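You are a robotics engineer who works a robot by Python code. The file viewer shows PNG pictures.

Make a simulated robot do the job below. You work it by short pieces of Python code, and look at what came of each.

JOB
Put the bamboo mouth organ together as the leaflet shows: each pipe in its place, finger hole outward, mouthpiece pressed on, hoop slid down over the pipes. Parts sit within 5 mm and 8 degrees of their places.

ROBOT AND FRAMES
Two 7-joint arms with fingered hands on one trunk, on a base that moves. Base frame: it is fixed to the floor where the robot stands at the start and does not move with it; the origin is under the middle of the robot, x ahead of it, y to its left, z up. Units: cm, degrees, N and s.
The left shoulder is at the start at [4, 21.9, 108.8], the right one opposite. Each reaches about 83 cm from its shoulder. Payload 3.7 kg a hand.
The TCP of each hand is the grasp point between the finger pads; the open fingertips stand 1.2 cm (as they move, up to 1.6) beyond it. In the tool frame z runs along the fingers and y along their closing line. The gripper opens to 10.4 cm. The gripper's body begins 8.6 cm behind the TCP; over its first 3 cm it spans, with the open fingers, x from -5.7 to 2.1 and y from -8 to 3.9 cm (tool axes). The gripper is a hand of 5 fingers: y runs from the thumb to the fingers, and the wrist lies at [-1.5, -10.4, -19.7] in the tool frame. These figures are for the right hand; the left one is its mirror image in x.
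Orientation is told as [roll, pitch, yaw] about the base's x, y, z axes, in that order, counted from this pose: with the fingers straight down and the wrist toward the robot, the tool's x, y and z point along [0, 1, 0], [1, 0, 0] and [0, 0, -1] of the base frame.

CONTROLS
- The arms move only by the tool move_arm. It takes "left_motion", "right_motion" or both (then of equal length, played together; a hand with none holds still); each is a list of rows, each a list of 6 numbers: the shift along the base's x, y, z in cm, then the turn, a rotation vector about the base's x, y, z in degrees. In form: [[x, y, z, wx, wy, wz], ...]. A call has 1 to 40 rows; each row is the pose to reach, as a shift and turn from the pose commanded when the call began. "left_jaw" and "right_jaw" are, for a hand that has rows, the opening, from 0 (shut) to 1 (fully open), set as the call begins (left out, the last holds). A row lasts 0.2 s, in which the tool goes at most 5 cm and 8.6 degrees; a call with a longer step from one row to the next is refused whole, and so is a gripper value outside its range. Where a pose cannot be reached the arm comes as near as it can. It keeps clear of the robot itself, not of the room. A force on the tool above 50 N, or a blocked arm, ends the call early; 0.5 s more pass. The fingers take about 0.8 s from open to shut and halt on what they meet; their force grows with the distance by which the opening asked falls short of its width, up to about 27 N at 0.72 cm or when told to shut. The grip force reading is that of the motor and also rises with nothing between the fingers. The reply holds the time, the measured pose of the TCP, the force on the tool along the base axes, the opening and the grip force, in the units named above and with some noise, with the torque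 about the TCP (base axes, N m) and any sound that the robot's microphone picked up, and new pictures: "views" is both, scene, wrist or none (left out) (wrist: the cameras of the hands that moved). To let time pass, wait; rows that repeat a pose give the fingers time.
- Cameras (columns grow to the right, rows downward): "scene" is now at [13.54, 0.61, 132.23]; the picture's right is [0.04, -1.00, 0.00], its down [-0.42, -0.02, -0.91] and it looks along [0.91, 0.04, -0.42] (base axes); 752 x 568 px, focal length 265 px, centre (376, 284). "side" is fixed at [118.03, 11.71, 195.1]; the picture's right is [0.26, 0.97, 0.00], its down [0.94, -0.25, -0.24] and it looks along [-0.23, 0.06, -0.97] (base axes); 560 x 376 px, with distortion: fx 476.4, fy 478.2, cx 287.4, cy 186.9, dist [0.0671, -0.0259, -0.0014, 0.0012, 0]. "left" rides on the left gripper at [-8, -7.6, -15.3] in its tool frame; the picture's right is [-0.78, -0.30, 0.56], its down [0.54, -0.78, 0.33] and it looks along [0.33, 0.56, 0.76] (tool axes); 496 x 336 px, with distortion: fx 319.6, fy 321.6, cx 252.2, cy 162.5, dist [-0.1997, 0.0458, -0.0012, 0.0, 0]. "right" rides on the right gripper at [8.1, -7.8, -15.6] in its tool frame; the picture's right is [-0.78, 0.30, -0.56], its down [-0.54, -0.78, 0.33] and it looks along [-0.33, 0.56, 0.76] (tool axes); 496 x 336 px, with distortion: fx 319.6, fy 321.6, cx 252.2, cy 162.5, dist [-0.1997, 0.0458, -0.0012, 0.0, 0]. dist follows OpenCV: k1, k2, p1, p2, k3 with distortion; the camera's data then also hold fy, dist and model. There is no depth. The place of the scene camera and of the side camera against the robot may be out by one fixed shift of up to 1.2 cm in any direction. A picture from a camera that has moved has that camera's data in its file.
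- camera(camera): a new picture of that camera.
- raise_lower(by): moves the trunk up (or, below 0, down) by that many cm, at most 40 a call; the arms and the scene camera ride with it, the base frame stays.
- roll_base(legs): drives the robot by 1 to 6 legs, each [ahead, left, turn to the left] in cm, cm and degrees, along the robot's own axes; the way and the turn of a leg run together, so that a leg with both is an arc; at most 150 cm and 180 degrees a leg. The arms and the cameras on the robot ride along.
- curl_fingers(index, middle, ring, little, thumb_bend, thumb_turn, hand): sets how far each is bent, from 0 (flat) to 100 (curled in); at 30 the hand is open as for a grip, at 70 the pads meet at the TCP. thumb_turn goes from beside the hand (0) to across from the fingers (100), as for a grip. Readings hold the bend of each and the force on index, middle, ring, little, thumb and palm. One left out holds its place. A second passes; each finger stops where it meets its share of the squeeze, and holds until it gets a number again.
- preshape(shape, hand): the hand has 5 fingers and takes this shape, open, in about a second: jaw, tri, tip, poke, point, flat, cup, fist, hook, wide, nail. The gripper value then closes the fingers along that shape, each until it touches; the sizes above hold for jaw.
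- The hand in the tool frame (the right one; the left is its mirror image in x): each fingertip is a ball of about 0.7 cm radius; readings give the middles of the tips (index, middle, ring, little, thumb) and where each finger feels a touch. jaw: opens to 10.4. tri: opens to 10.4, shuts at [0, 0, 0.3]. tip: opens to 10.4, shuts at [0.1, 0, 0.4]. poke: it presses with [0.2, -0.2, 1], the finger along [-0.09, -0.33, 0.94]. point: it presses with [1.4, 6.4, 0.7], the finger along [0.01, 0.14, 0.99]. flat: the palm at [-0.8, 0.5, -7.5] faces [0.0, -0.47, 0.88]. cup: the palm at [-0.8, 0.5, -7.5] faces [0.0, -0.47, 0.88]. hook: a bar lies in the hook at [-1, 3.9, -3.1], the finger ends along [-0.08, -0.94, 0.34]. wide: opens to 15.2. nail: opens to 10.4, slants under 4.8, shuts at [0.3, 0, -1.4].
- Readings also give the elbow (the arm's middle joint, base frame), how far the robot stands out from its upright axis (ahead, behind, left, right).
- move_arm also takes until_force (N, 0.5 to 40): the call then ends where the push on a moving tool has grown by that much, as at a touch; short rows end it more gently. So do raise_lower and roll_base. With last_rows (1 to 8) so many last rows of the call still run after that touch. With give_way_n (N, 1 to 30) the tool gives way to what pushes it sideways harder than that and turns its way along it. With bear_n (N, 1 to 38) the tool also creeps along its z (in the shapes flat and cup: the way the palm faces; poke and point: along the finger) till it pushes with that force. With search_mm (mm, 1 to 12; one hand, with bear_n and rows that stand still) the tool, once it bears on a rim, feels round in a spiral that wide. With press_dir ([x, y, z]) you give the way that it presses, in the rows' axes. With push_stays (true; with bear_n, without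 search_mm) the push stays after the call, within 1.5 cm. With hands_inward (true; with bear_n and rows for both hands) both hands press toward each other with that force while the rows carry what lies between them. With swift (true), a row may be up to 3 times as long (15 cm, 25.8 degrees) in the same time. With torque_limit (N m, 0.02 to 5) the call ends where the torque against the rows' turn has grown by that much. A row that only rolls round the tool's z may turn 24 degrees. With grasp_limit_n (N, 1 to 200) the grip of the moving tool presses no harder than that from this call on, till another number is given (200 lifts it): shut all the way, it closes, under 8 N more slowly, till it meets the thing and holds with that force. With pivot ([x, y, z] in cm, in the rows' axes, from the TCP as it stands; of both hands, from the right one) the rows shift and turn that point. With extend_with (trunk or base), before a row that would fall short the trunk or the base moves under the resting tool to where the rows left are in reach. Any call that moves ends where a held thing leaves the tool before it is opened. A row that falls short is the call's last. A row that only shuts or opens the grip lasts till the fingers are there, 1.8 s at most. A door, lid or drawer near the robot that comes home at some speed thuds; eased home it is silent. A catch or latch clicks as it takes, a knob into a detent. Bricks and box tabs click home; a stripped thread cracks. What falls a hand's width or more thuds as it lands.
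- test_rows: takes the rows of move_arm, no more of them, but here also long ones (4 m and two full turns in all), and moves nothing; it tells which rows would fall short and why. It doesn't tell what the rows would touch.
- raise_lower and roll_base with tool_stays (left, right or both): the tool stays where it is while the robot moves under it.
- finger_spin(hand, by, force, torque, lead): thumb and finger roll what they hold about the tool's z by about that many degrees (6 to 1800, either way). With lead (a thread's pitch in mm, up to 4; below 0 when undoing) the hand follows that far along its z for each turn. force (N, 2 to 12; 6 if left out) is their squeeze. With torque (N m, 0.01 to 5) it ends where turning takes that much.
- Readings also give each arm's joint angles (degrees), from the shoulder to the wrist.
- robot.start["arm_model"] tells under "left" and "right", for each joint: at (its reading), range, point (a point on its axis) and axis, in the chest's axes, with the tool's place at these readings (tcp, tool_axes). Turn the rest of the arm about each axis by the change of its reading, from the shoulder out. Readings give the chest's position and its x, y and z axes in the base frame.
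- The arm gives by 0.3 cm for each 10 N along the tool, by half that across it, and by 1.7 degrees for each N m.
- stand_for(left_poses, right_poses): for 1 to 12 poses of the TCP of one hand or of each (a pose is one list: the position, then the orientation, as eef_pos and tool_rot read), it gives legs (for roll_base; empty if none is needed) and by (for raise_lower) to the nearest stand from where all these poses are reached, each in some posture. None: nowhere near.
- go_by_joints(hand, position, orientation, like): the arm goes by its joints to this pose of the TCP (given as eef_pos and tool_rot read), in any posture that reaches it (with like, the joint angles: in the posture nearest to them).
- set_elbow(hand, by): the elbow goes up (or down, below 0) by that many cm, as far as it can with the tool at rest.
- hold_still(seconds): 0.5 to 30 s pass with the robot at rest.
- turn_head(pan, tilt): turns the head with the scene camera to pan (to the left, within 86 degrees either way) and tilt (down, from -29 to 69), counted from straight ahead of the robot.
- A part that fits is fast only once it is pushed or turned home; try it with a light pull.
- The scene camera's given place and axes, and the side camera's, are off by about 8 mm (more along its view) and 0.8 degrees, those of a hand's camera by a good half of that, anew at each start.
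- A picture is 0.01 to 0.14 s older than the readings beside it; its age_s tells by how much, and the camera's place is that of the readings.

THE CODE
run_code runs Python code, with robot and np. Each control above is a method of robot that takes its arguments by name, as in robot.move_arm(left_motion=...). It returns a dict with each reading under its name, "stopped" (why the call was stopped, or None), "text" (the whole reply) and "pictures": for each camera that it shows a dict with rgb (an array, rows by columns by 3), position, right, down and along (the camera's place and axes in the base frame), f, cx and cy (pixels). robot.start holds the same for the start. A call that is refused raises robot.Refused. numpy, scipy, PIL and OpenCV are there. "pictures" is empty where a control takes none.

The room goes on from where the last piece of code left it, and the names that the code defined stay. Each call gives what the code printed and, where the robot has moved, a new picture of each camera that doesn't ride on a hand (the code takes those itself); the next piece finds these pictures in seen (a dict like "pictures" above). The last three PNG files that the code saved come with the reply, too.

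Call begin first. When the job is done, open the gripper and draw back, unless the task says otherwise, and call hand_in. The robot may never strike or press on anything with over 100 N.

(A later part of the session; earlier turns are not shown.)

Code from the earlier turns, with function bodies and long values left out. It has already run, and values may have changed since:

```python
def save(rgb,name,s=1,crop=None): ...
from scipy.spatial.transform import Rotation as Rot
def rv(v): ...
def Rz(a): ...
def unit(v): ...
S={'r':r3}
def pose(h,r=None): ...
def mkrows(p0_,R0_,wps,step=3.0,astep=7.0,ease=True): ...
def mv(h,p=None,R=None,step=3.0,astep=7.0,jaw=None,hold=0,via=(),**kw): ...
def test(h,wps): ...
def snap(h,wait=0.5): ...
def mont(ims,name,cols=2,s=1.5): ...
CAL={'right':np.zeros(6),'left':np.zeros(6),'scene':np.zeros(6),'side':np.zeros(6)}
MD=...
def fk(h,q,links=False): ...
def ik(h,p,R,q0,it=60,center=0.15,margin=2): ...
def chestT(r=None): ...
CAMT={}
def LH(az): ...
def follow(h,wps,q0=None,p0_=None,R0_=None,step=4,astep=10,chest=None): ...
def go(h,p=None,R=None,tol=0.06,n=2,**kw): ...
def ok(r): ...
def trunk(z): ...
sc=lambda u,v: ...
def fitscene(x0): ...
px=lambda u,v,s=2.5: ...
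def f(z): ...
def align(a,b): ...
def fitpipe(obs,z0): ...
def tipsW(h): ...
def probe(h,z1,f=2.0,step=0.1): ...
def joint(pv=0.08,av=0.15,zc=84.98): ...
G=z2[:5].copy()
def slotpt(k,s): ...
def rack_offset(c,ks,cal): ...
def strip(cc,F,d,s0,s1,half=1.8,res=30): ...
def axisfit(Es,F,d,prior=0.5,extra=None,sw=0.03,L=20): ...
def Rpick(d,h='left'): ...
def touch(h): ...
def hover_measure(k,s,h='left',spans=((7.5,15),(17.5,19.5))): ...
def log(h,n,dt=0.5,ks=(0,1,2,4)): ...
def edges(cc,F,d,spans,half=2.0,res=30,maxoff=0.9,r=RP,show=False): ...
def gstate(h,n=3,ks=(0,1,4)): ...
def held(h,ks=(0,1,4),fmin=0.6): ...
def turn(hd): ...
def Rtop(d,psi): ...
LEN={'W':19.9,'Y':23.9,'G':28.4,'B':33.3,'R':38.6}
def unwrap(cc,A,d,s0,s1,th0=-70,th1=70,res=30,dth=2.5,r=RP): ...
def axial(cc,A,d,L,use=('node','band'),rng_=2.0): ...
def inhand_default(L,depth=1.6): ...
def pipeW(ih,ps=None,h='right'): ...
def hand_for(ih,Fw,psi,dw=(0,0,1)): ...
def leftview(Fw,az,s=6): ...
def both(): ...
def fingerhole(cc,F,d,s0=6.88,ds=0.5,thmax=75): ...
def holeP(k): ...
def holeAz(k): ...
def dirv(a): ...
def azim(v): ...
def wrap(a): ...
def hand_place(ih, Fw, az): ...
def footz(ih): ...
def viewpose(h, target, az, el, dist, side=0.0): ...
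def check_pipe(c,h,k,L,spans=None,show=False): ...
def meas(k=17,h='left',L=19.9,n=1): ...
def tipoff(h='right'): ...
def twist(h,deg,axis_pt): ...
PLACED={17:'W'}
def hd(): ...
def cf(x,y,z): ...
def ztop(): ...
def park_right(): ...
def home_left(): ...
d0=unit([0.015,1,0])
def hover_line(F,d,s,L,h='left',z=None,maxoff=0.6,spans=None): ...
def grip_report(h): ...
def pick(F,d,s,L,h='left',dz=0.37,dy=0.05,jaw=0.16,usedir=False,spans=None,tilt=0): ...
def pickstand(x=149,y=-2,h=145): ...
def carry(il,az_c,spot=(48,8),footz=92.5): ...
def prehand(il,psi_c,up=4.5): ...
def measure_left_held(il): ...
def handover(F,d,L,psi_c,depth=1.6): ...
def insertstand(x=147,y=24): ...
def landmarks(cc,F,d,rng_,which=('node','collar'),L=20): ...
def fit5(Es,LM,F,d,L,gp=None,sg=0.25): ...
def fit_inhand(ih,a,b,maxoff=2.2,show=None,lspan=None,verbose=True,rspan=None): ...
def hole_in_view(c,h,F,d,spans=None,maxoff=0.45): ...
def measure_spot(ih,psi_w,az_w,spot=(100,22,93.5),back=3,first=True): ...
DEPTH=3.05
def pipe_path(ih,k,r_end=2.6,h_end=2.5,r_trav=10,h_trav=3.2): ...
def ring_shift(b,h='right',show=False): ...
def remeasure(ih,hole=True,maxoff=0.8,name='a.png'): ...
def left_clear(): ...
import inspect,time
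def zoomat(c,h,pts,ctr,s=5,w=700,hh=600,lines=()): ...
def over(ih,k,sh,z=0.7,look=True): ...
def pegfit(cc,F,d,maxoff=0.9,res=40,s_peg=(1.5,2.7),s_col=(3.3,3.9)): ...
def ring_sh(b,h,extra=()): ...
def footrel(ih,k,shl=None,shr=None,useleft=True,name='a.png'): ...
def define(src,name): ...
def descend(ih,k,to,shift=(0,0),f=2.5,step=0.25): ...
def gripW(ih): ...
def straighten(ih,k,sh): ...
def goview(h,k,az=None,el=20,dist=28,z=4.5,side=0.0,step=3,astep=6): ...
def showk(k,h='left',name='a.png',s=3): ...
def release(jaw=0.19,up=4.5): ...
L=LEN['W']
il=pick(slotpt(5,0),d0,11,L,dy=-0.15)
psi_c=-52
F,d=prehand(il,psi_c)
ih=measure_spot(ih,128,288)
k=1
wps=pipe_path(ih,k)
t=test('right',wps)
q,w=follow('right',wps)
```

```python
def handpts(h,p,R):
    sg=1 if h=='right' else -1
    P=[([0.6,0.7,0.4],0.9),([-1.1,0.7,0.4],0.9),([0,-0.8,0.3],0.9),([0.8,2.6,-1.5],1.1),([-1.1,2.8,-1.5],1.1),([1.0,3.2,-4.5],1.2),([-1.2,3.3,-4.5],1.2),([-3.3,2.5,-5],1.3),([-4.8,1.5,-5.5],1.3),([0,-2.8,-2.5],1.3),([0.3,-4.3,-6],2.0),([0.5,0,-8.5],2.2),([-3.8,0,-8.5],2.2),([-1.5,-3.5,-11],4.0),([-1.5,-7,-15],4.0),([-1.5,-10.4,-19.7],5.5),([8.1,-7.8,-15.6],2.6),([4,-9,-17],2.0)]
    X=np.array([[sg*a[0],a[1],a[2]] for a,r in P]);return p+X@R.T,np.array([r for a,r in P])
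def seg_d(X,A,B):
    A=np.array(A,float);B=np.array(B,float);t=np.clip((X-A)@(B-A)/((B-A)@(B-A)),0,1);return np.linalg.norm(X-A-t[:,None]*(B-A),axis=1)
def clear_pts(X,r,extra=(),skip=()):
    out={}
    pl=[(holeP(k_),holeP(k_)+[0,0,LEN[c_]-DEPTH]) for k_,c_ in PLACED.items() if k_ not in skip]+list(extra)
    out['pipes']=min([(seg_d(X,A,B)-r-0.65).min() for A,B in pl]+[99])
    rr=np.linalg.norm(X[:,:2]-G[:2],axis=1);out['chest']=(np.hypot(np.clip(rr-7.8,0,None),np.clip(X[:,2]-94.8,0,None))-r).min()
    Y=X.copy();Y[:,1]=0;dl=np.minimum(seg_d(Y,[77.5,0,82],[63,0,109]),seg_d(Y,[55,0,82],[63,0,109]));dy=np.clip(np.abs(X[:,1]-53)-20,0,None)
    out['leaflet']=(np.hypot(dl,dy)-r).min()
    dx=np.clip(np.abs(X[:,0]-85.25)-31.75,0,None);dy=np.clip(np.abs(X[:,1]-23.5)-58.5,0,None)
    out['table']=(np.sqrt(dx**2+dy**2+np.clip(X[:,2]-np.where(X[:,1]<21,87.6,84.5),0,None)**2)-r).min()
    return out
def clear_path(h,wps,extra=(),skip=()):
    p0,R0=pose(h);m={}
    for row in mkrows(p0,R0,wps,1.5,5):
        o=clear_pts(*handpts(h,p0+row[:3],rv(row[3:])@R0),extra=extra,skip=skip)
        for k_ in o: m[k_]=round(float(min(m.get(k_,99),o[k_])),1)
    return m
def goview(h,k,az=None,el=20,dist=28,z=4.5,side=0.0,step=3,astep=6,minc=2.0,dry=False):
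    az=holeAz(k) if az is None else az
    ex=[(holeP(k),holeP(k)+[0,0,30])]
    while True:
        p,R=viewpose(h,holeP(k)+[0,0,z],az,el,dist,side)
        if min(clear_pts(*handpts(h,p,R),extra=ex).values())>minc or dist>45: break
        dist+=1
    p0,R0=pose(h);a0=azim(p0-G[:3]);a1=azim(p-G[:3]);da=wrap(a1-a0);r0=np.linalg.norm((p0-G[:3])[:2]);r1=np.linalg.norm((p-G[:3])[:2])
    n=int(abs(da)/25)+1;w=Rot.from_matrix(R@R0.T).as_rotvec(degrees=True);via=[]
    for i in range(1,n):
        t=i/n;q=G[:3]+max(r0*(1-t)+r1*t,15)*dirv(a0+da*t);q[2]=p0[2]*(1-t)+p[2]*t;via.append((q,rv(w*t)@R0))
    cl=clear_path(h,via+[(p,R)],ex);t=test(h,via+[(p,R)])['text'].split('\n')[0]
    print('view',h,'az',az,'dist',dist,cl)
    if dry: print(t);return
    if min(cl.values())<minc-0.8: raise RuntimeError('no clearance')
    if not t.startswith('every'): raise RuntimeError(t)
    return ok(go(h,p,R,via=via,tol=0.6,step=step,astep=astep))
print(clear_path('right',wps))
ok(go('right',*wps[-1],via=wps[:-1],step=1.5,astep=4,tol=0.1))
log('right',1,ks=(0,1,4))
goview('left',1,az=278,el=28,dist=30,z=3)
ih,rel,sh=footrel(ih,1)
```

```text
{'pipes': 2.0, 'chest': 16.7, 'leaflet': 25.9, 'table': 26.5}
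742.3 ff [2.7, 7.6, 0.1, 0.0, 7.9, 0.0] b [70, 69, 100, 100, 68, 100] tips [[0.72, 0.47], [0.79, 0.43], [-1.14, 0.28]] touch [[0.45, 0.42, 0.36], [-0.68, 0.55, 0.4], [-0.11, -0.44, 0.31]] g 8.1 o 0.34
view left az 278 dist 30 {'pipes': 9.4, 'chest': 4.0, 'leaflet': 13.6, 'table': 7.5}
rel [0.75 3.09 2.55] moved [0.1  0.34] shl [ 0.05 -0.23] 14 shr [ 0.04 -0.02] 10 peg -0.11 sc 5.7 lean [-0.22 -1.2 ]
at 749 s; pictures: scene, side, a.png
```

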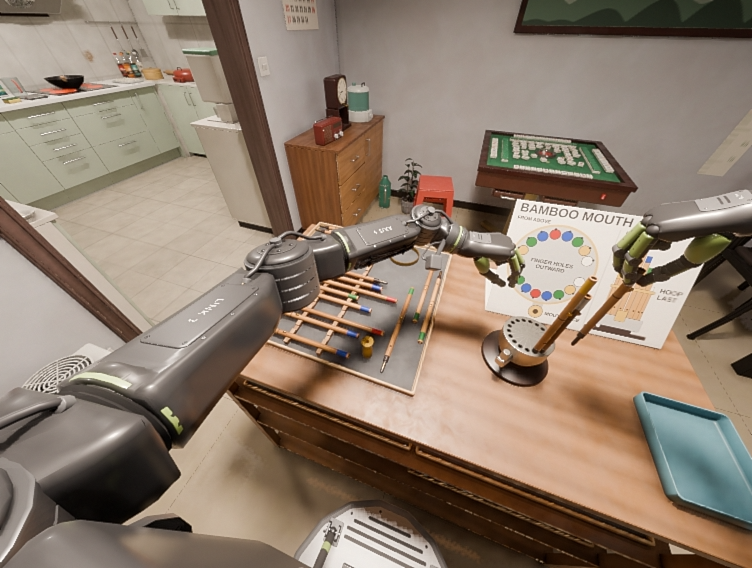

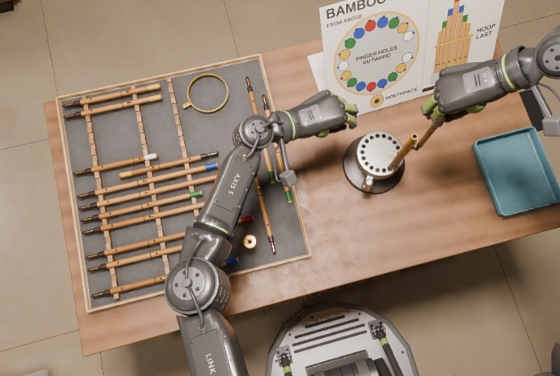

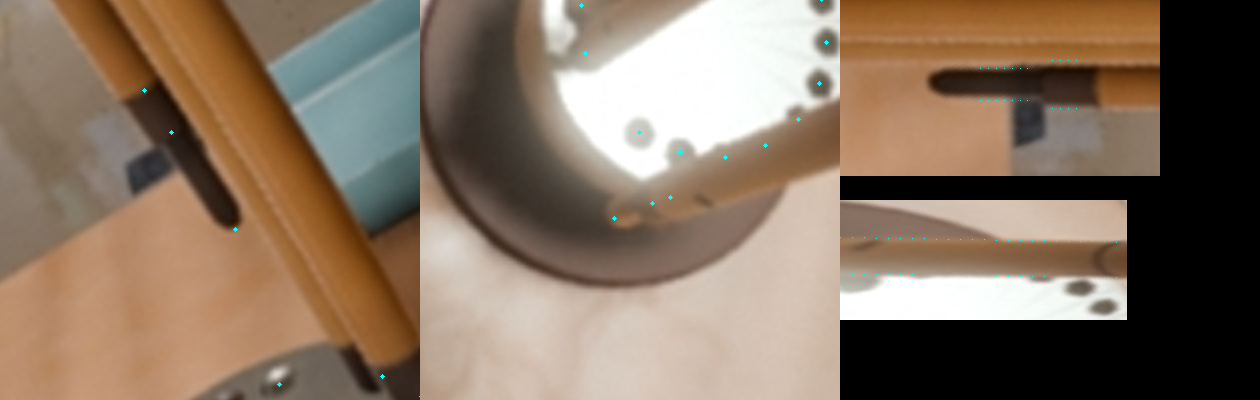

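```python
def servo(ih,k,sh,z=0.7,daz=0,n=3,tol=0.16,**kw):
    p,R=hand_place(ih,holeP(k)+np.array([sh[0],sh[1],z]),holeAz(k)+daz)
    r=mv('right',p,R,step=0.5,astep=2,until_force=2.5,hold=1)
    if r['stopped']: raise RuntimeError('touch on the way in')
    go('right',p,R,tol=0.08,n=1)
    for i in range(n+1):
        ih,rel,sh=footrel(ih,k,**kw)
        if np.linalg.norm(rel[:2])<tol or i==n: break
        if np.linalg.norm(rel[:2])>1.0: raise RuntimeError('far off')
        p,R=pose('right');mv('right',p-0.8*np.array([rel[0],rel[1],0]),R,step=0.2,hold=1)
    return ih,rel,sh
ih,rel,sh=servo(ih,1,sh)
save(S['b']['rgb'],'b.png',2)
p,R=pose('right');print('Y16 top in tool',R.T@(holeP(16)+[0,0,23.9-DEPTH]-p),'W17',R.T@(holeP(17)+[0,0,19.9-DEPTH]-p))
```

```text
rel [0.08 0.09 0.54] moved [-0.03 -0.02] shl [ 0.05 -0.24] 14 shr [0.04 0.02] 12 peg 0.03 sc 8.0 lean [0.38 0.  ]
Y16 top in tool [ 2.79  2.92 -1.58] W17 [2.12 1.52 2.37]
at 754 s; pictures: scene, side, a.png, b.png
```

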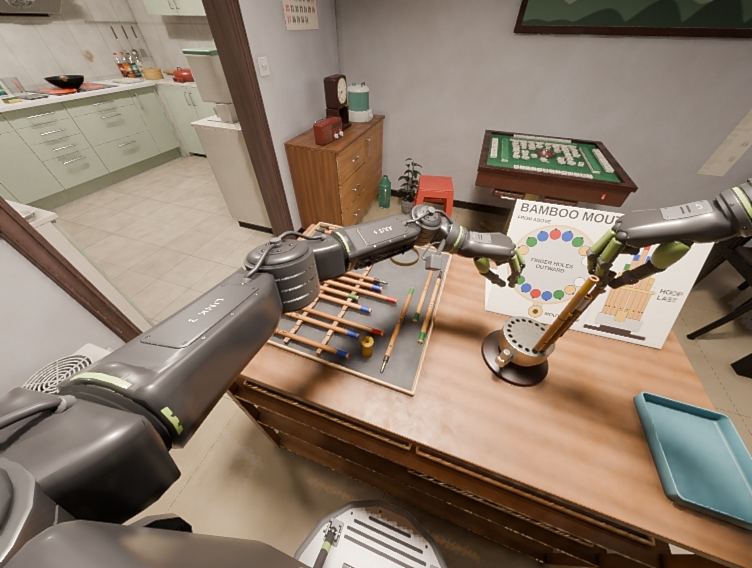

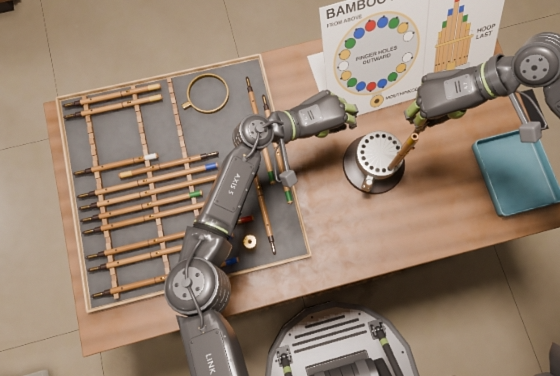

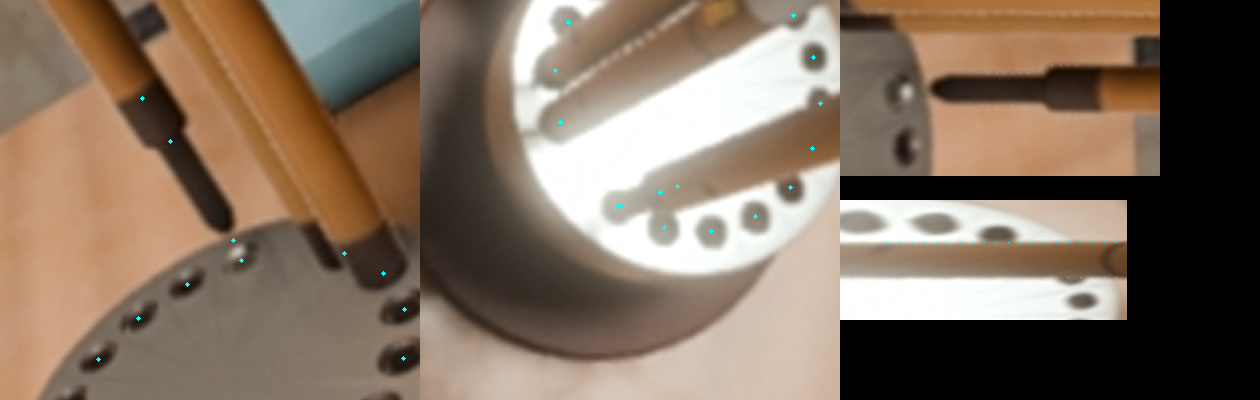

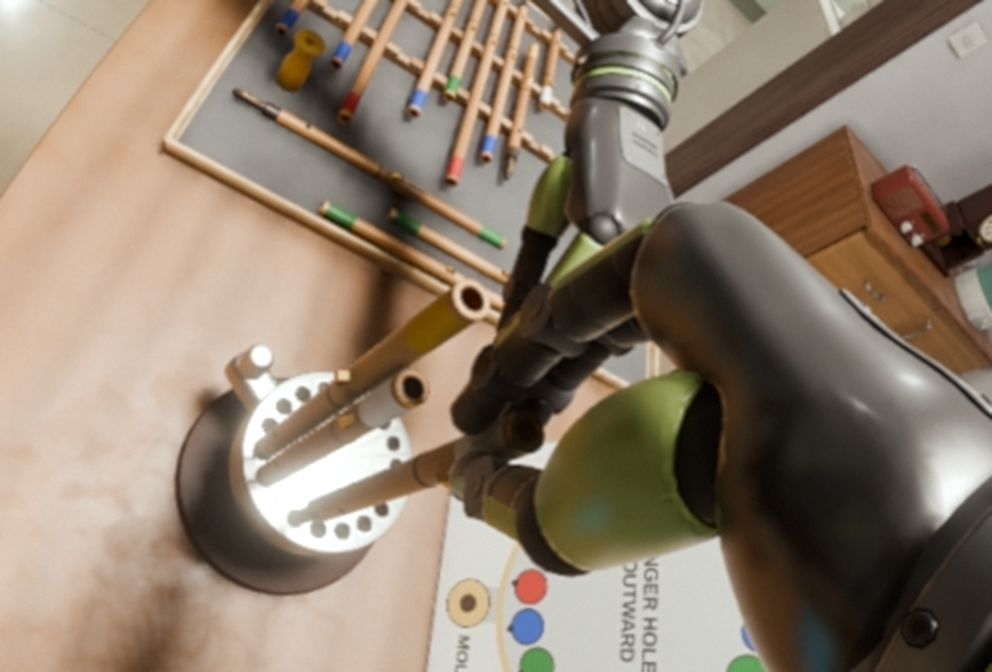

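```python
r=descend(ih,1,-0.9,(-0.5*rel[0],-0.5*rel[1]))
if not r['stopped']:
    ih,rel,sh=footrel(ih,1)
    r=descend(ih,1,-2.4,straighten(ih,1,sh))
    print(S['r']['right_touch'])
    if not r['stopped']: r=descend(ih,1,-3.2,f=2.0,step=0.15)
    b=snap('right');save(b['rgb'],'b.png',2)
    fh,E=check_pipe(b,'right',1,19.9,spans=[(4.7,6.3),(7.5,13)])
```

```text
foot [-0.01  0.1  -0.8 ] F [-0.2, 0.6, -0.8] ff [3.5, 8.1, 0.1, 0.0, 8.0, 0.1]
rel [ 0.02 -0.01 -0.8 ] moved [ 0.07 -0.11] shl [ 0.05 -0.23] 15 shr [0.04 0.01] 11 peg -0.05 sc 8.4 lean [0.15 0.33]
foot [-0.1  -0.19 -2.43] F [0.8, 0.4, -0.2] ff [3.4, 8.0, 0.0, 0.1, 8.0, 0.0]
[[0.51, 0.36, 0.33], [-0.5, 0.57, 0.36], None, None, [0.02, -0.63, 0.28]]
foot [ 0.06 -0.22 -3.25] F [0.0, -0.1, -0.1] ff [3.6, 8.2, 0.1, 0.1, 8.0, 0.1]
k 1 az err 2.5 th 39 s 7.06 c 0.15 lean 0.2 off [-0.03 -0.  ] w [0.58 0.59]
at 760 s; pictures: scene, side, a.png, b.png
```

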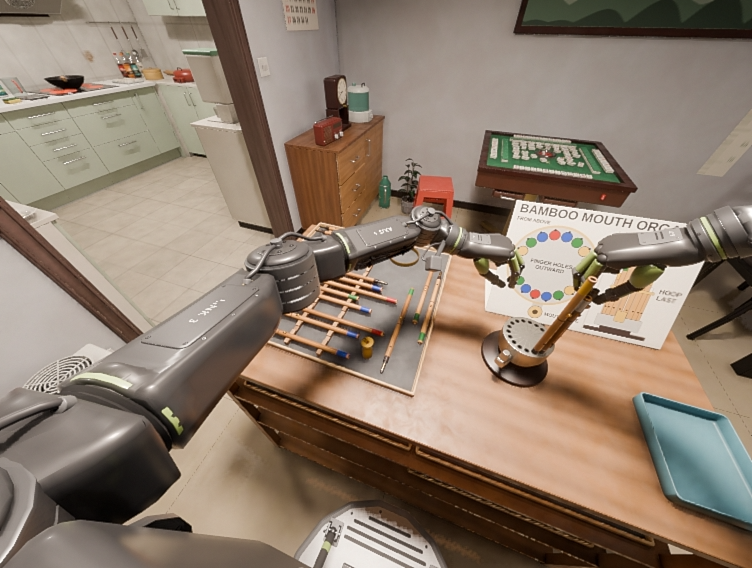

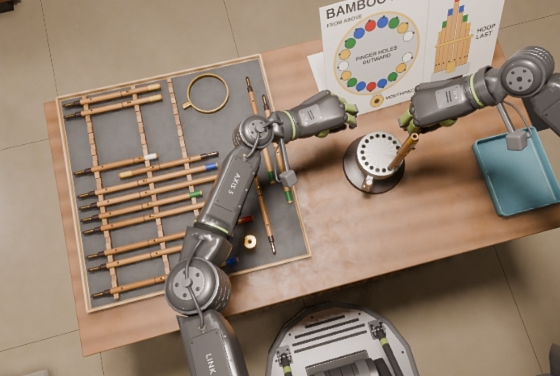

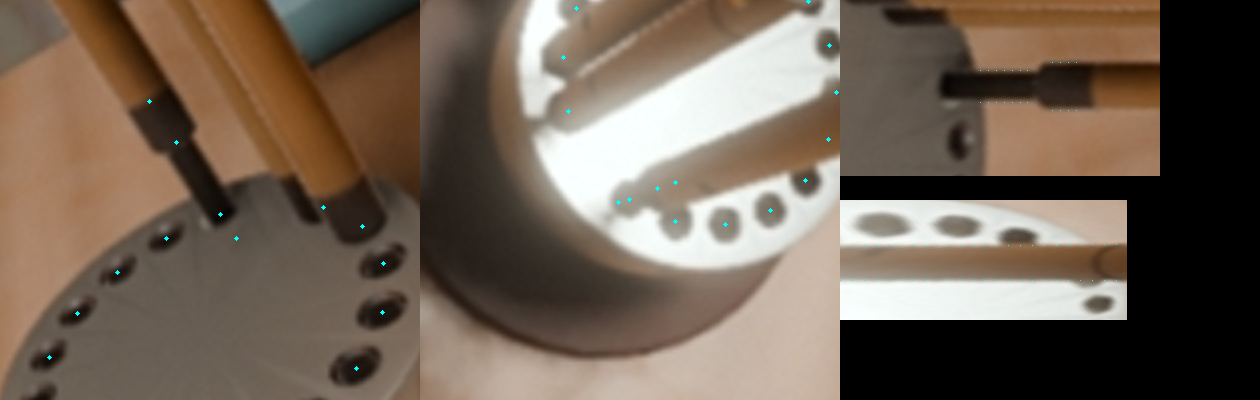

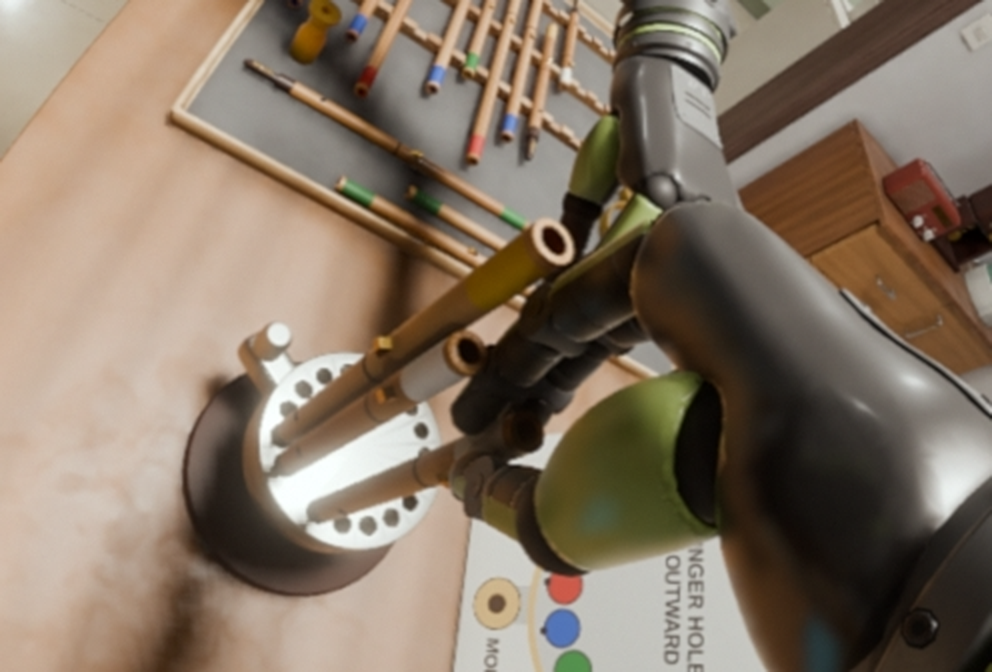

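```python
release(0.18,8.5)
PLACED[1]='W'
p,R=pose('right');ok(go('right',p+[1,9,0],R,tol=1))
goview('right',1,az=62,el=25,dist=28,dry=True)
```

```text
after opening [0.0, 0.0, 0.0, 0.0, 0.0, 0.0] 2.03
view right az 62 dist 28 {'pipes': 4.7, 'chest': 8.2, 'leaflet': 17.7, 'table': 14.0}
every row is in reach
at 767 s; pictures: scene, side
```

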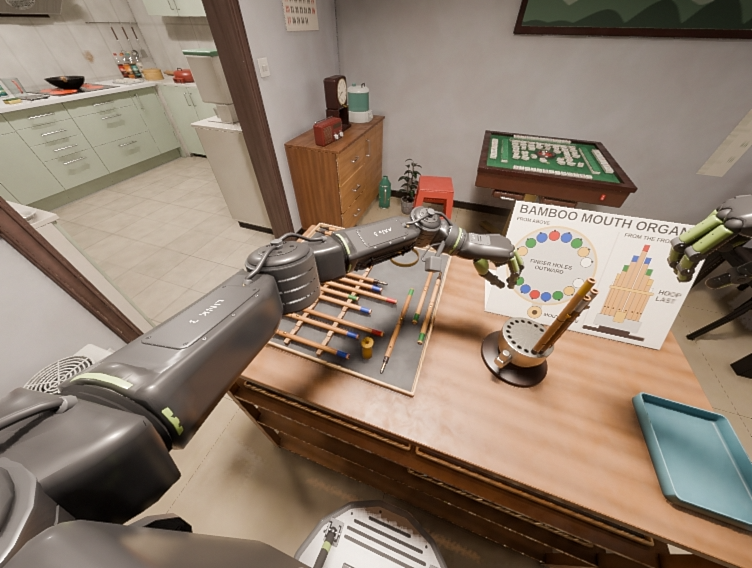

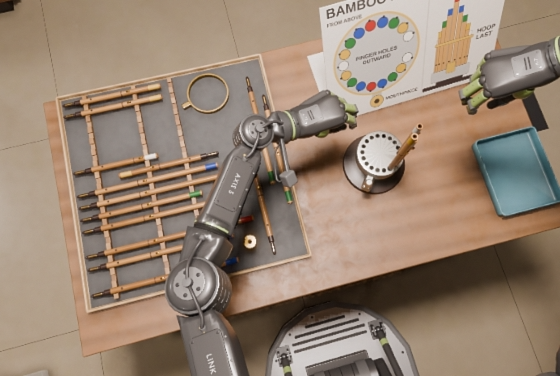

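```python
goview('right',1,az=62,el=25,dist=28)
meas(1,'right',19.9);meas(17,'right',19.9);save(showk(1,'right'),'a.png');print(S['r']['right_elbow'])
```

```text
view right az 62 dist 28 {'pipes': 4.7, 'chest': 8.2, 'leaflet': 17.7, 'table': 14.0}
k 1 az err 3.7 th 15 s 7.01 c 0.67 lean 0.1 off [-0.07 -0.06] w [0.57 0.57]
k 17 az err 5.9 th -29 s 7.00 c 0.60 lean -0.1 off [-0.04 -0.04] w [0.6  0.61]
[127.49, 72.13, 114.66]
at 770 s; pictures: scene, side, a.png
```

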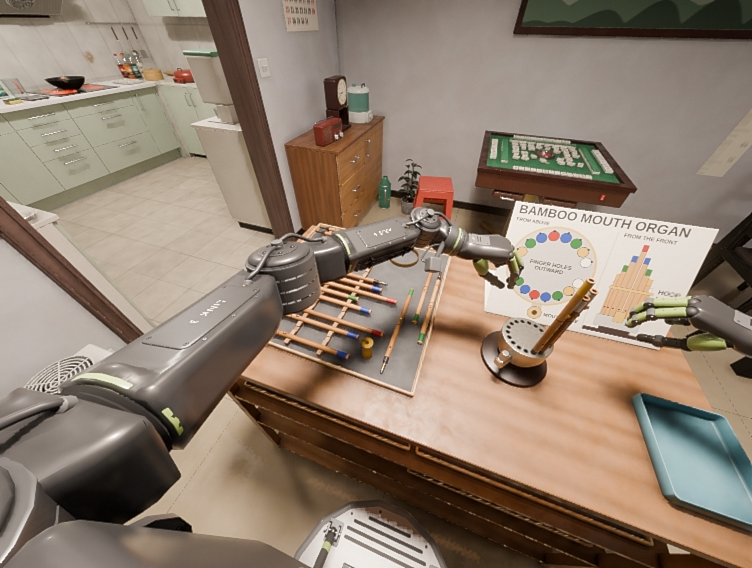

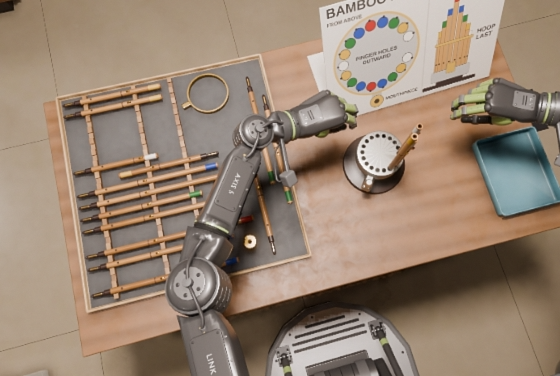

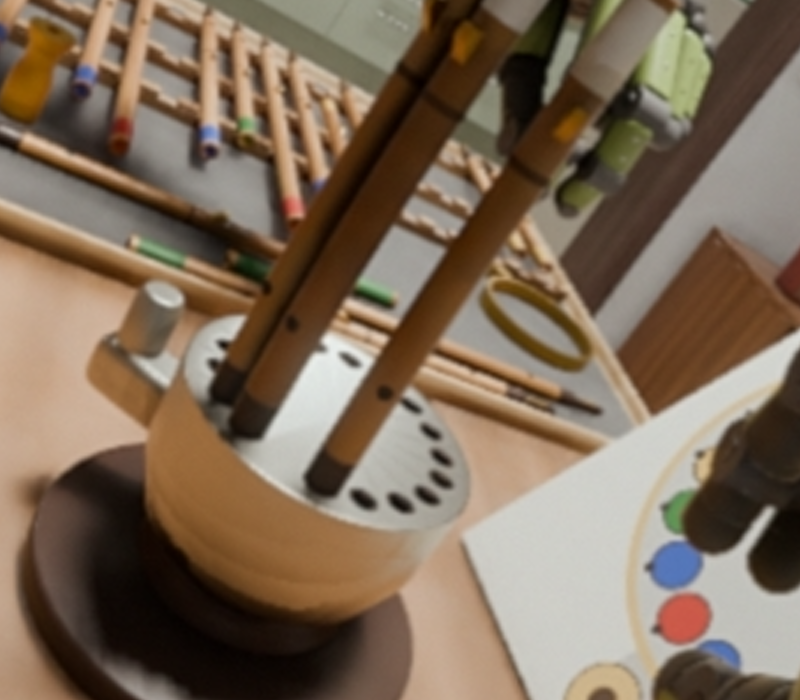

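```python
for az in (78,95,110,38):
    goview('right',1,az=az,el=25,dist=28)
    meas(1,'right',19.9)
    if az in(38,): meas(17,'right',19.9);meas(16,'right',23.9)
    if az==78: im78=showk(1,'right')
    if az==110: im110=showk(1,'right');print(S['r']['right_elbow'])
mont([im78,im110],'a.png',2,0.8)
```

```text
view right az 78 dist 28 {'pipes': 9.1, 'chest': 7.7, 'leaflet': 14.4, 'table': 13.9}
Traceback (most recent call last):
  File "code114", line 2, in <module>
    goview('right',1,az=az,el=25,dist=28)
    ~~~~~~^^^^^^^^^^^^^^^^^^^^^^^^^^^^^^^
  File "code109", line 38, in goview
    if not t.startswith('every'): raise RuntimeError(t)
                                  ^^^^^^^^^^^^^^^^^^^^^
RuntimeError: right hand would fall short: row 1 (row 1: the arm is stretched; short by 0.6 cm and 3.0 degrees; the last pose is in reach with the trunk moved by -10.0 cm; with extend_with the robot looks for a place from which the rows are in reach)
at 770 s; pictures: scene, side
```

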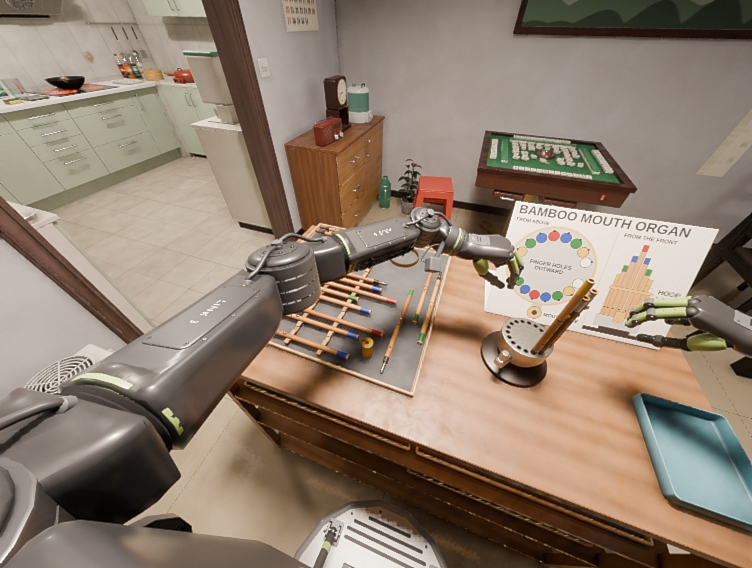

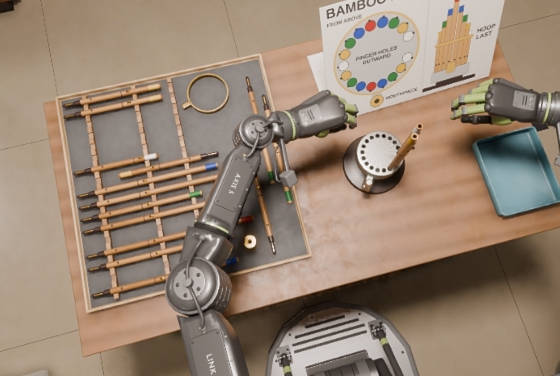

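```python
def chest_at(x,y,h,z=121.3): return np.array([x,y,z]),Rz(h)
def armpts(h,q,chest):
    o,A=chest;p,R,pts,axs=fk(h,q,True);P=o+pts@A.T
    sh_,el_,wr_=P[1],P[3],P[5]
    X=[sh_+(el_-sh_)*t for t in (0.5,0.75,1)]+[el_+(wr_-el_)*t for t in (0.25,0.5,0.75,1)]+[P[6]]
    return np.array(X),np.array([6.5,6.5,7,6,5.5,5.5,6,5.5]),o+A@p,A@R
def allclear(h,q,chest,extra=(),skip=()):
    X,r,p,R=armpts(h,q,chest);X2,r2=handpts(h,p,R)
    return clear_pts(np.vstack([X,X2]),np.concatenate([r,r2]),extra,skip)
def campose(h,T,az,el,dist,roll,uv):
    v=-(dirv(az)*np.cos(np.radians(el))+np.array([0,0,np.sin(np.radians(el))]))
    pc,Rc=CAMT[h];u=uv[0] if h=='right' else 504-uv[0]
    t=Rc@unit([(u-252.2)/310,(uv[1]-162.5)/312,1]);x=unit(np.array([1.,0,0])-t[0]*t);xw=dirv(az-90)
    R=rv(v*roll)@np.stack([v,xw,np.cross(v,xw)],1)@np.stack([t,x,np.cross(t,x)],1).T
    return np.array(T)-v*dist-R@(pc+Rc@CAL[h][:3]),R
def plan_view(h,T,az,chest=None,q0=None,els=(20,30,40,50),dists=(26,31,36),rolls=range(-120,121,20),uvs=((150,190),(70,200),(250,45)),minc=2.5,extra=(),nmax=6):
    chest=chest or chestT();o,A=chest;q0=np.array(q0 if q0 is not None else S['r'][h+'_joint angles'],float);out=[]
    for el in els:
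      for dist in dists:
        for uv in uvs:
          for roll in rolls:
            p,R=campose(h,T,az,el,dist,roll,uv)
            if min(clear_pts(*handpts(h,p,R),extra=extra).values())<minc: continue
            sg=1 if h=='right' else -1
            if np.linalg.norm(A.T@(p+R@[-1.5*sg,-10.4,-19.7]-o)-MD[h]['pt'][1])>64: continue
            q,e,mg=ik(h,A.T@(p-o),A.T@R,q0,it=35)
            if e>0.1 or mg<6: continue
            c=min(allclear(h,q,chest,extra).values())
            if c<minc: continue
            out.append(dict(cost=dist/np.cos(np.radians(el))**0.5+0.02*np.abs(q-q0).sum()-0.1*min(mg,25)-0.3*min(c,6),el=el,dist=dist,uv=uv,roll=roll,p=p,R=R,q=q,mg=mg,c=c))
    out.sort(key=lambda z:z['cost']);return out[:nmax]
t0=time.time()
for az in (78,95,113,135):
    kk=int(round((az-52.6)/20));o=plan_view('right',holeP(kk)+[0,0,4],az)
    print(az,[(x['el'],x['dist'],x['uv'],x['roll'],int(x['mg']),round(x['c'],1)) for x in o[:3]],time.time()-t0)
    if o: print('   ',np.round(o[0]['q']))
print(S['r']['right_joint angles'])
```

```text
78 [(20, 26, (250, 45), -60, 37, np.float64(6.4)), (20, 26, (250, 45), -40, 34, np.float64(5.7)), (30, 26, (250, 45), -60, 44, np.float64(6.1))] 8.16968035697937
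    [  59.   50.  -45.   62.  115.  -72. -135.]
95 [(30, 26, (70, 200), 120, 35, np.float64(4.3)), (30, 26, (150, 190), 120, 32, np.float64(4.1)), (30, 26, (250, 45), -60, 17, np.float64(6.9))] 11.50549602508545
    [ 62.  48. -63.  38. 124. -77.  11.]
113 [] 13.189086675643921
135 [] 13.989059448242188
[62.8, 62.2, -68.9, 61.4, 157.4, -62.5, -92.0]
at 770 s; pictures: none, as the robot has not moved
```

```python
def path_ok(h,wps,extra=(),skip=(),chest=None):
    chest=chest or chestT();o,A=chest;q=np.array(S['r'][h+'_joint angles'],float);p0,R0=pose(h);m=99;mg_=99;e_=0
    for row in mkrows(p0,R0,wps,2.5,8):
        q,e,mg=ik(h,A.T@(p0+row[:3]-o),A.T@rv(row[3:])@R0,q,it=14,center=0.05)
        m=min(m,min(allclear(h,q,chest,extra,skip).values()));mg_=min(mg_,mg);e_=max(e_,e)
    return m,mg_,e_,q
def safe_go(h,p,R,extra=(),minc=1.5,step=3,astep=6.5,dry=False,tol=0.6):
    p0,R0=pose(h);w=Rot.from_matrix(R@R0.T).as_rotvec(degrees=True);Rm=rv(w/2)@R0;m=(p0+p)/2
    rad=m-G[:3];rad[2]=0;rad=unit(rad)
    o,A=chestT();c0=min(allclear(h,np.array(S['r'][h+'_joint angles']),(o,A),extra).values())
    for off in ([0,0,0],4*rad,4*rad+[0,0,4],8*rad+[0,0,3],[0,0,8],10*rad+[0,0,10],14*rad+[0,0,4]):
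        wps=[(m+off,Rm),(p,R)];c,mg,e,q=path_ok(h,wps,extra)
        if c>min(minc,c0-0.2) and e<0.3 and mg>2.5:
            t=test(h,wps)['text'].split('\n')[0]
            if t.startswith('every'):
                print('path clearance %.1f margin %.0f'%(c,mg))
                if dry: return True
                ok(go(h,p,R,via=wps[:1],tol=tol,step=step,astep=astep,n=1));return True
    return False
def look(h,k,az=None,z=4.5,extra=(),**kw):
    az=holeAz(k) if az is None else az
    for x in plan_view(h,holeP(k)+[0,0,z],az,extra=extra,**kw):
        if safe_go(h,x['p'],x['R'],extra): print('look',h,k,az,x['el'],x['dist'],x['uv'],x['roll']);return x
    raise RuntimeError('no view')
ims=[]
for az in (77,97,45):
    look('right',1,az,els=(20,30),dists=(26,30),rolls=range(-80,41,20))
    meas(1,'right',19.9);ims.append(zoomat(S['c'],'right',[],holeP(1)+[0,0,5],s=3,w=500,hh=500))
    if az==45: meas(17,'right',19.9);meas(16,'right',23.9)
mont(ims,'a.png',3,1)
```

```text
path clearance 6.8 margin 11
look right 1 77 20 26 (250, 45) -60
k 1 az err 3.6 th -1 s 7.03 c 0.85 lean 0.1 off [0.02 0.04] w [0.58 0.58]
path clearance 6.1 margin 20
look right 1 97 30 26 (250, 45) -60
k 1 az err 4.6 th -20 s 6.94 c 0.86 lean 0.1 off [0.07 0.08] w [0.56 0.58]
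path clearance 4.6 margin 30
look right 1 45 20 26 (250, 45) -20
k 1 az err 2.1 th 30 s 6.89 c 0.77 lean 0.3 off [-0.08 -0.04] w [0.58 0.55]
k 17 az err 7.0 th -12 s 6.90 c 0.76 lean -0.3 off [-0.   -0.02] w [0.64 0.62]
Traceback (most recent call last):
  File "code116", line 29, in <module>
    if az==45: meas(17,'right',19.9);meas(16,'right',23.9)
                                     ~~~~^^^^^^^^^^^^^^^^^
  File "code75", line 5, in meas
    c=snap(h);fh,E=check_pipe(c,h,k,L);S['c']=c;return wrap(fh['az']-holeAz(k))
                   ~~~~~~~~~~^^^^^^^^^
  File "code73", line 16, in check_pipe
    ca,cb=E['off'];sl=(cb-ca)/(E['sb']-E['sa']);F2=F+n*(ca-sl*E['sa']);d2=unit(d+n*sl)
          ~^^^^^^^
TypeError: 'NoneType' object is not subscriptable
at 784 s; pictures: scene, side
```

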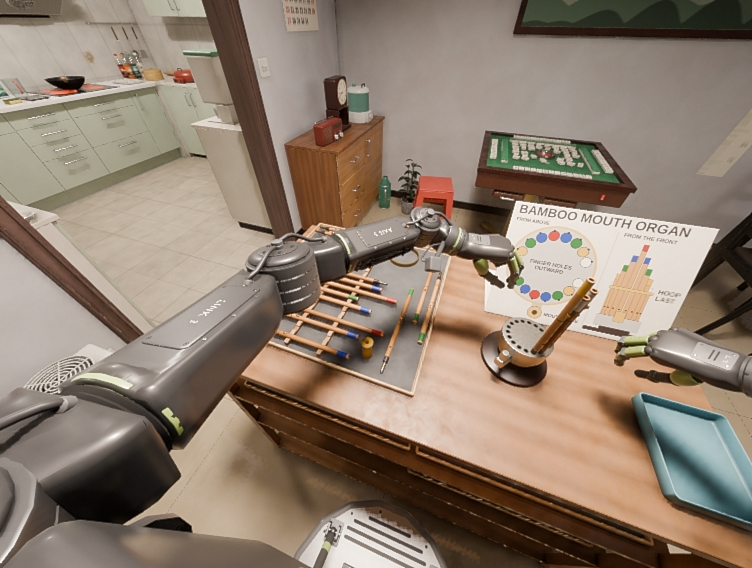

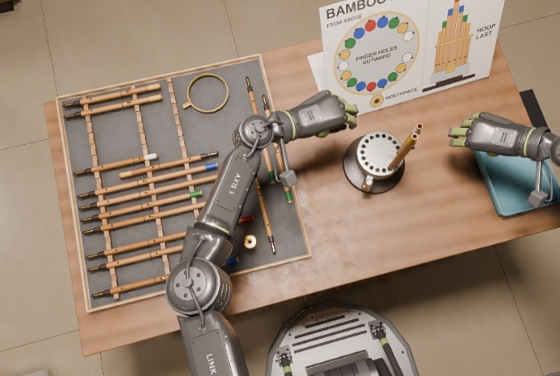

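```python
def park_right():
    tgt=cf(33,-40,S['r']['chest position'][2]-2);Rt=Rtop([0,0,1],hd()+10)
    p,R=pose('right')
    if R[2,2]<-0.9 and np.linalg.norm((p-G[:3])[:2])<12 and p[2]<ztop()+3.4: ok(mv('right',np.array([p[0],p[1],ztop()+3.5]),R,step=1.5))
    if not safe_go('right',tgt,Rt,step=3.5,tol=1.5): raise RuntimeError('no path to park')
def home_left():
    if not safe_go('left',cf(50,28,105),Rtop([0,0,1],hd()),step=3.5,tol=1.5): raise RuntimeError('no path home')
src=inspect.getsource(pick)
src=src.replace("dy=0.05","dy=-0.05").replace("h+'_jaw':0.085},grasp_limit_n=7","h+'_jaw':0.05},grasp_limit_n=5").replace("mont([draw(c,CAL[h],[],None,1.6),E['im'],E2['im']],'a.png',2,1)","save(c['rgb'],'a.png',1.4)")
define(src,'pick')
park_right();home_left();pickstand()
print(S['r']['right_joint angles'],S['r']['left_joint angles'])
L=LEN['W']
il=pick(slotpt(6,0),d0,11,L)
```

```text
path clearance 7.3 margin 22
Traceback (most recent call last):
  File "code117", line 11, in <module>
    park_right();home_left();pickstand()
                 ~~~~~~~~~^^
  File "code117", line 7, in home_left
    if not safe_go('left',cf(50,28,105),Rtop([0,0,1],hd()),step=3.5,tol=1.5): raise RuntimeError('no path home')
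                                                                              ^^^^^^^^^^^^^^^^^^^^^^^^^^^^^^^^^^
RuntimeError: no path home
at 786 s; pictures: scene, side
```

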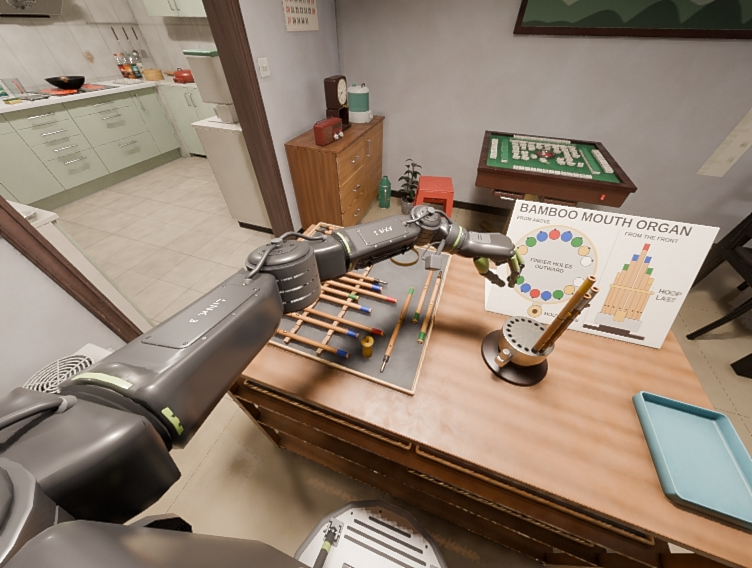

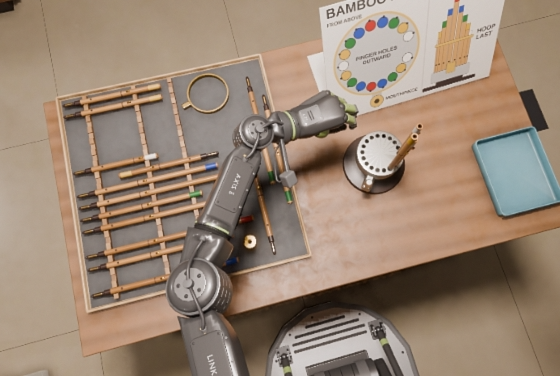

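```python
p,R=cf(50,28,105),Rtop([0,0,1],hd())
print(S['r']['left_joint angles'],path_ok('left',[(p,R)]));print(test('left',[(p,R)])['text'][:400])
```

```text
[76.2, 8.6, -81.0, 43.9, -34.7, 48.4, 99.8] (np.float64(5.141850161078117), np.float64(2.0), np.float64(5.9769442058992754e-05), array([ 135.35,   56.24, -140.53,  113.62,   74.52,  -48.46,   61.2 ]))
every row is in reach
left fingertips at the last pose, as now bent (base frame): [[96.1, -4.0, 104.5], [96.1, -5.8, 104.5], [97.6, -7.4, 110.5], [97.8, -8.6, 111.1], [97.8, -4.9, 104.7]]
at 786 s; pictures: scene, side
```

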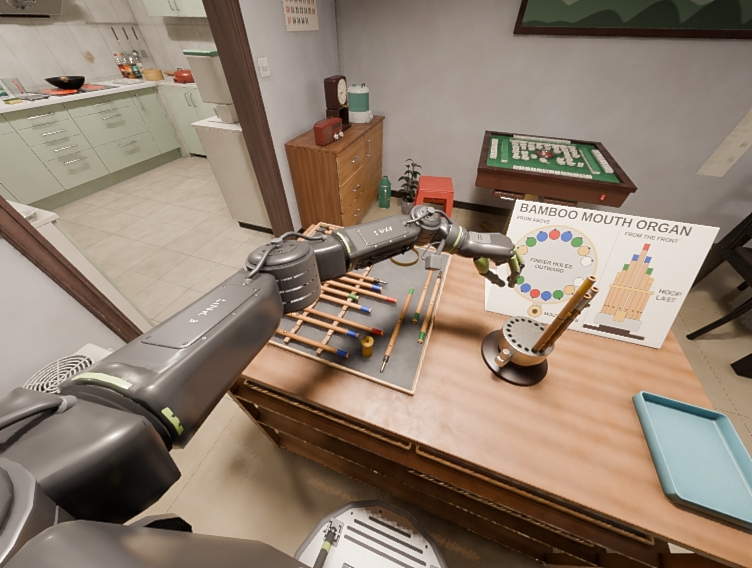

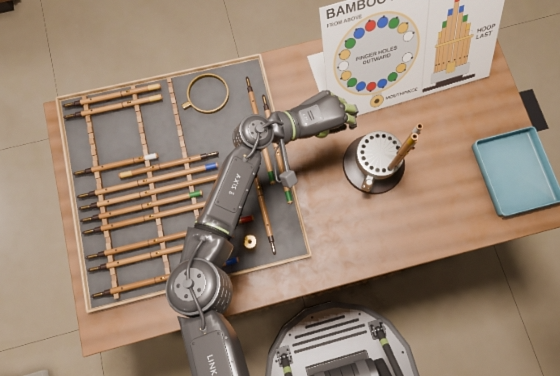

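```python
define(inspect.getsource(safe_go).replace(" and mg>2.5",""),'safe_go')
home_left();pickstand()
print(S['r']['right_joint angles'],S['r']['left_joint angles'])
L=LEN['W']
il=pick(slotpt(6,0),d0,11,L)
```

```text
path clearance 5.1 margin 2
[148.79  -1.54 143.9 ]
[80.0, 99.5, -41.8, 120.0, 102.7, -85.8, 15.0] [129.1, 59.3, -132.0, 114.1, 71.9, -53.2, 60.3]
hover: lateral [-0.  0.] w [0.64 0.63] axial 0.0 {'node': 0.0, 'band': 0.08}
at [ 0.15 -0.1  -0.04] [0.1, 0.0, 0.0, 0.0, 0.0, 0.0] 1.78
809.7 z 84.52 F [-0.03 -0.02  0.05] ff [2.1, 1.8, 0.0, 0.1, 3.9, 0.0] tipz [0.42 0.31 0.22] tipy [ 1.05  1.06 -1.27] touchz [0.28 0.26 0.3 ] ang [-16.  -6.   8.] o 1.18
814.5 z 85.04 F [ 0.16  0.21 -0.28] ff [2.1, 1.4, 0.0, 0.0, 3.7, 0.1] tipz [0.44 0.34 0.33] tipy [ 1.11  1.08 -1.31] touchz [0.3  0.31 0.28] ang [-17.  -3.  -4.] o 1.06
in hand: off at grip 0.19 [0.27 0.56]
at 815 s; pictures: scene, side, a.png
```

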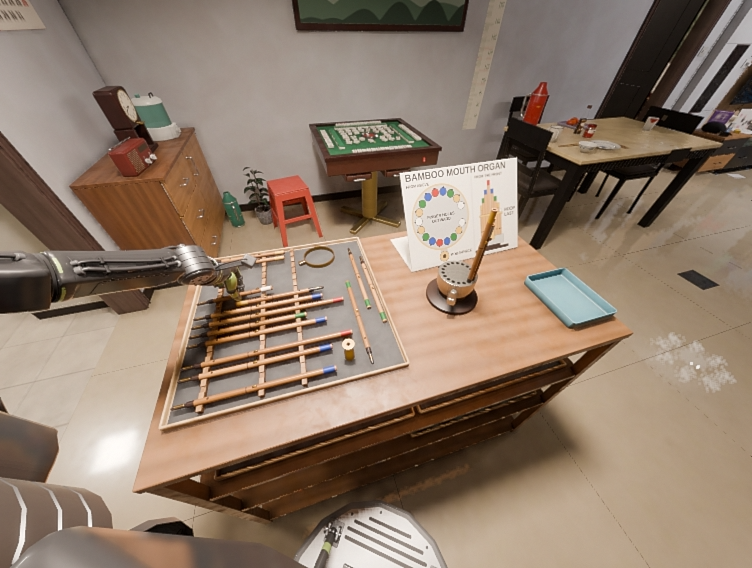

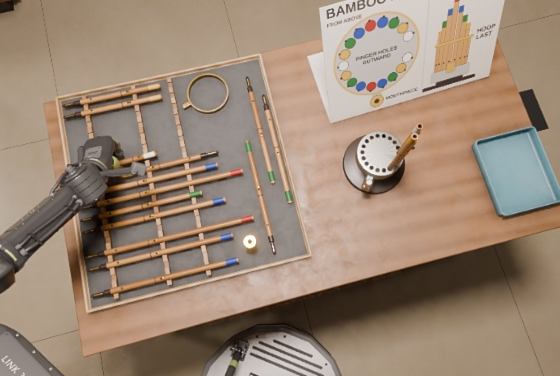

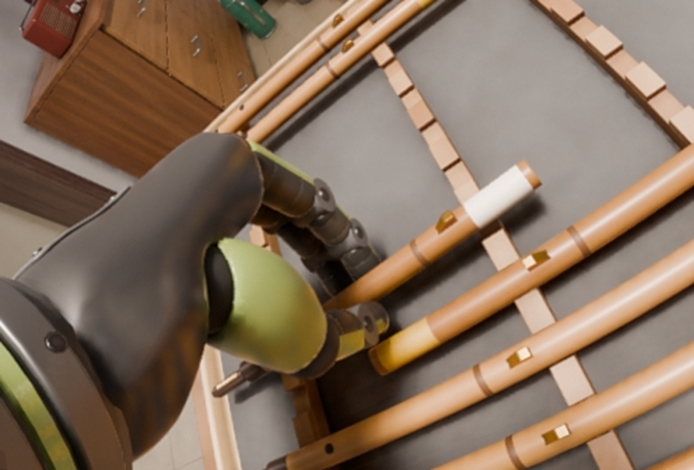

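```python
gstate('left',2)
carry(il,90)
psi_c=40
F,d=prehand(il,psi_c)
print(F,d)
```

```text
816.1 z 85.04 F [0.07 0.26 0.06] ff [2.2, 1.6, 0.1, 0.1, 3.9, 0.1] tipz [0.44 0.34 0.33] tipy [ 1.11  1.08 -1.31] touchz [0.31 0.42 0.32] ang [-14.   8.  -1.] o 1.02
824.2 z 103.2 F [-0.29 -0.02 -0.17] ff [2.1, 2.0, 0.0, 0.0, 4.1, 0.0] tipz [0.43 0.43 0.17] tipy [ 1.12  1.08 -1.27] touchz [0.3  0.28 0.3 ] ang [-14. -20.  12.] o 1.1
[110.24, -29.8, 102.62] [25.1, 50.8, -43.7, 107.9, 143.1, -11.9, 0.4]
top in left tool [-8.98  0.25  0.03] res [-0.1  0.  -0.1  0.2 -0.  -0.1  0.5  1.3 -0. ] ax {'node': 0.0, 'band': 0.05} [0.62 0.64] [0.66 0.59]
[105.11  20.27  92.33] [-0.02  0.01  1.  ]
at 831 s; pictures: scene, side, a.png
```

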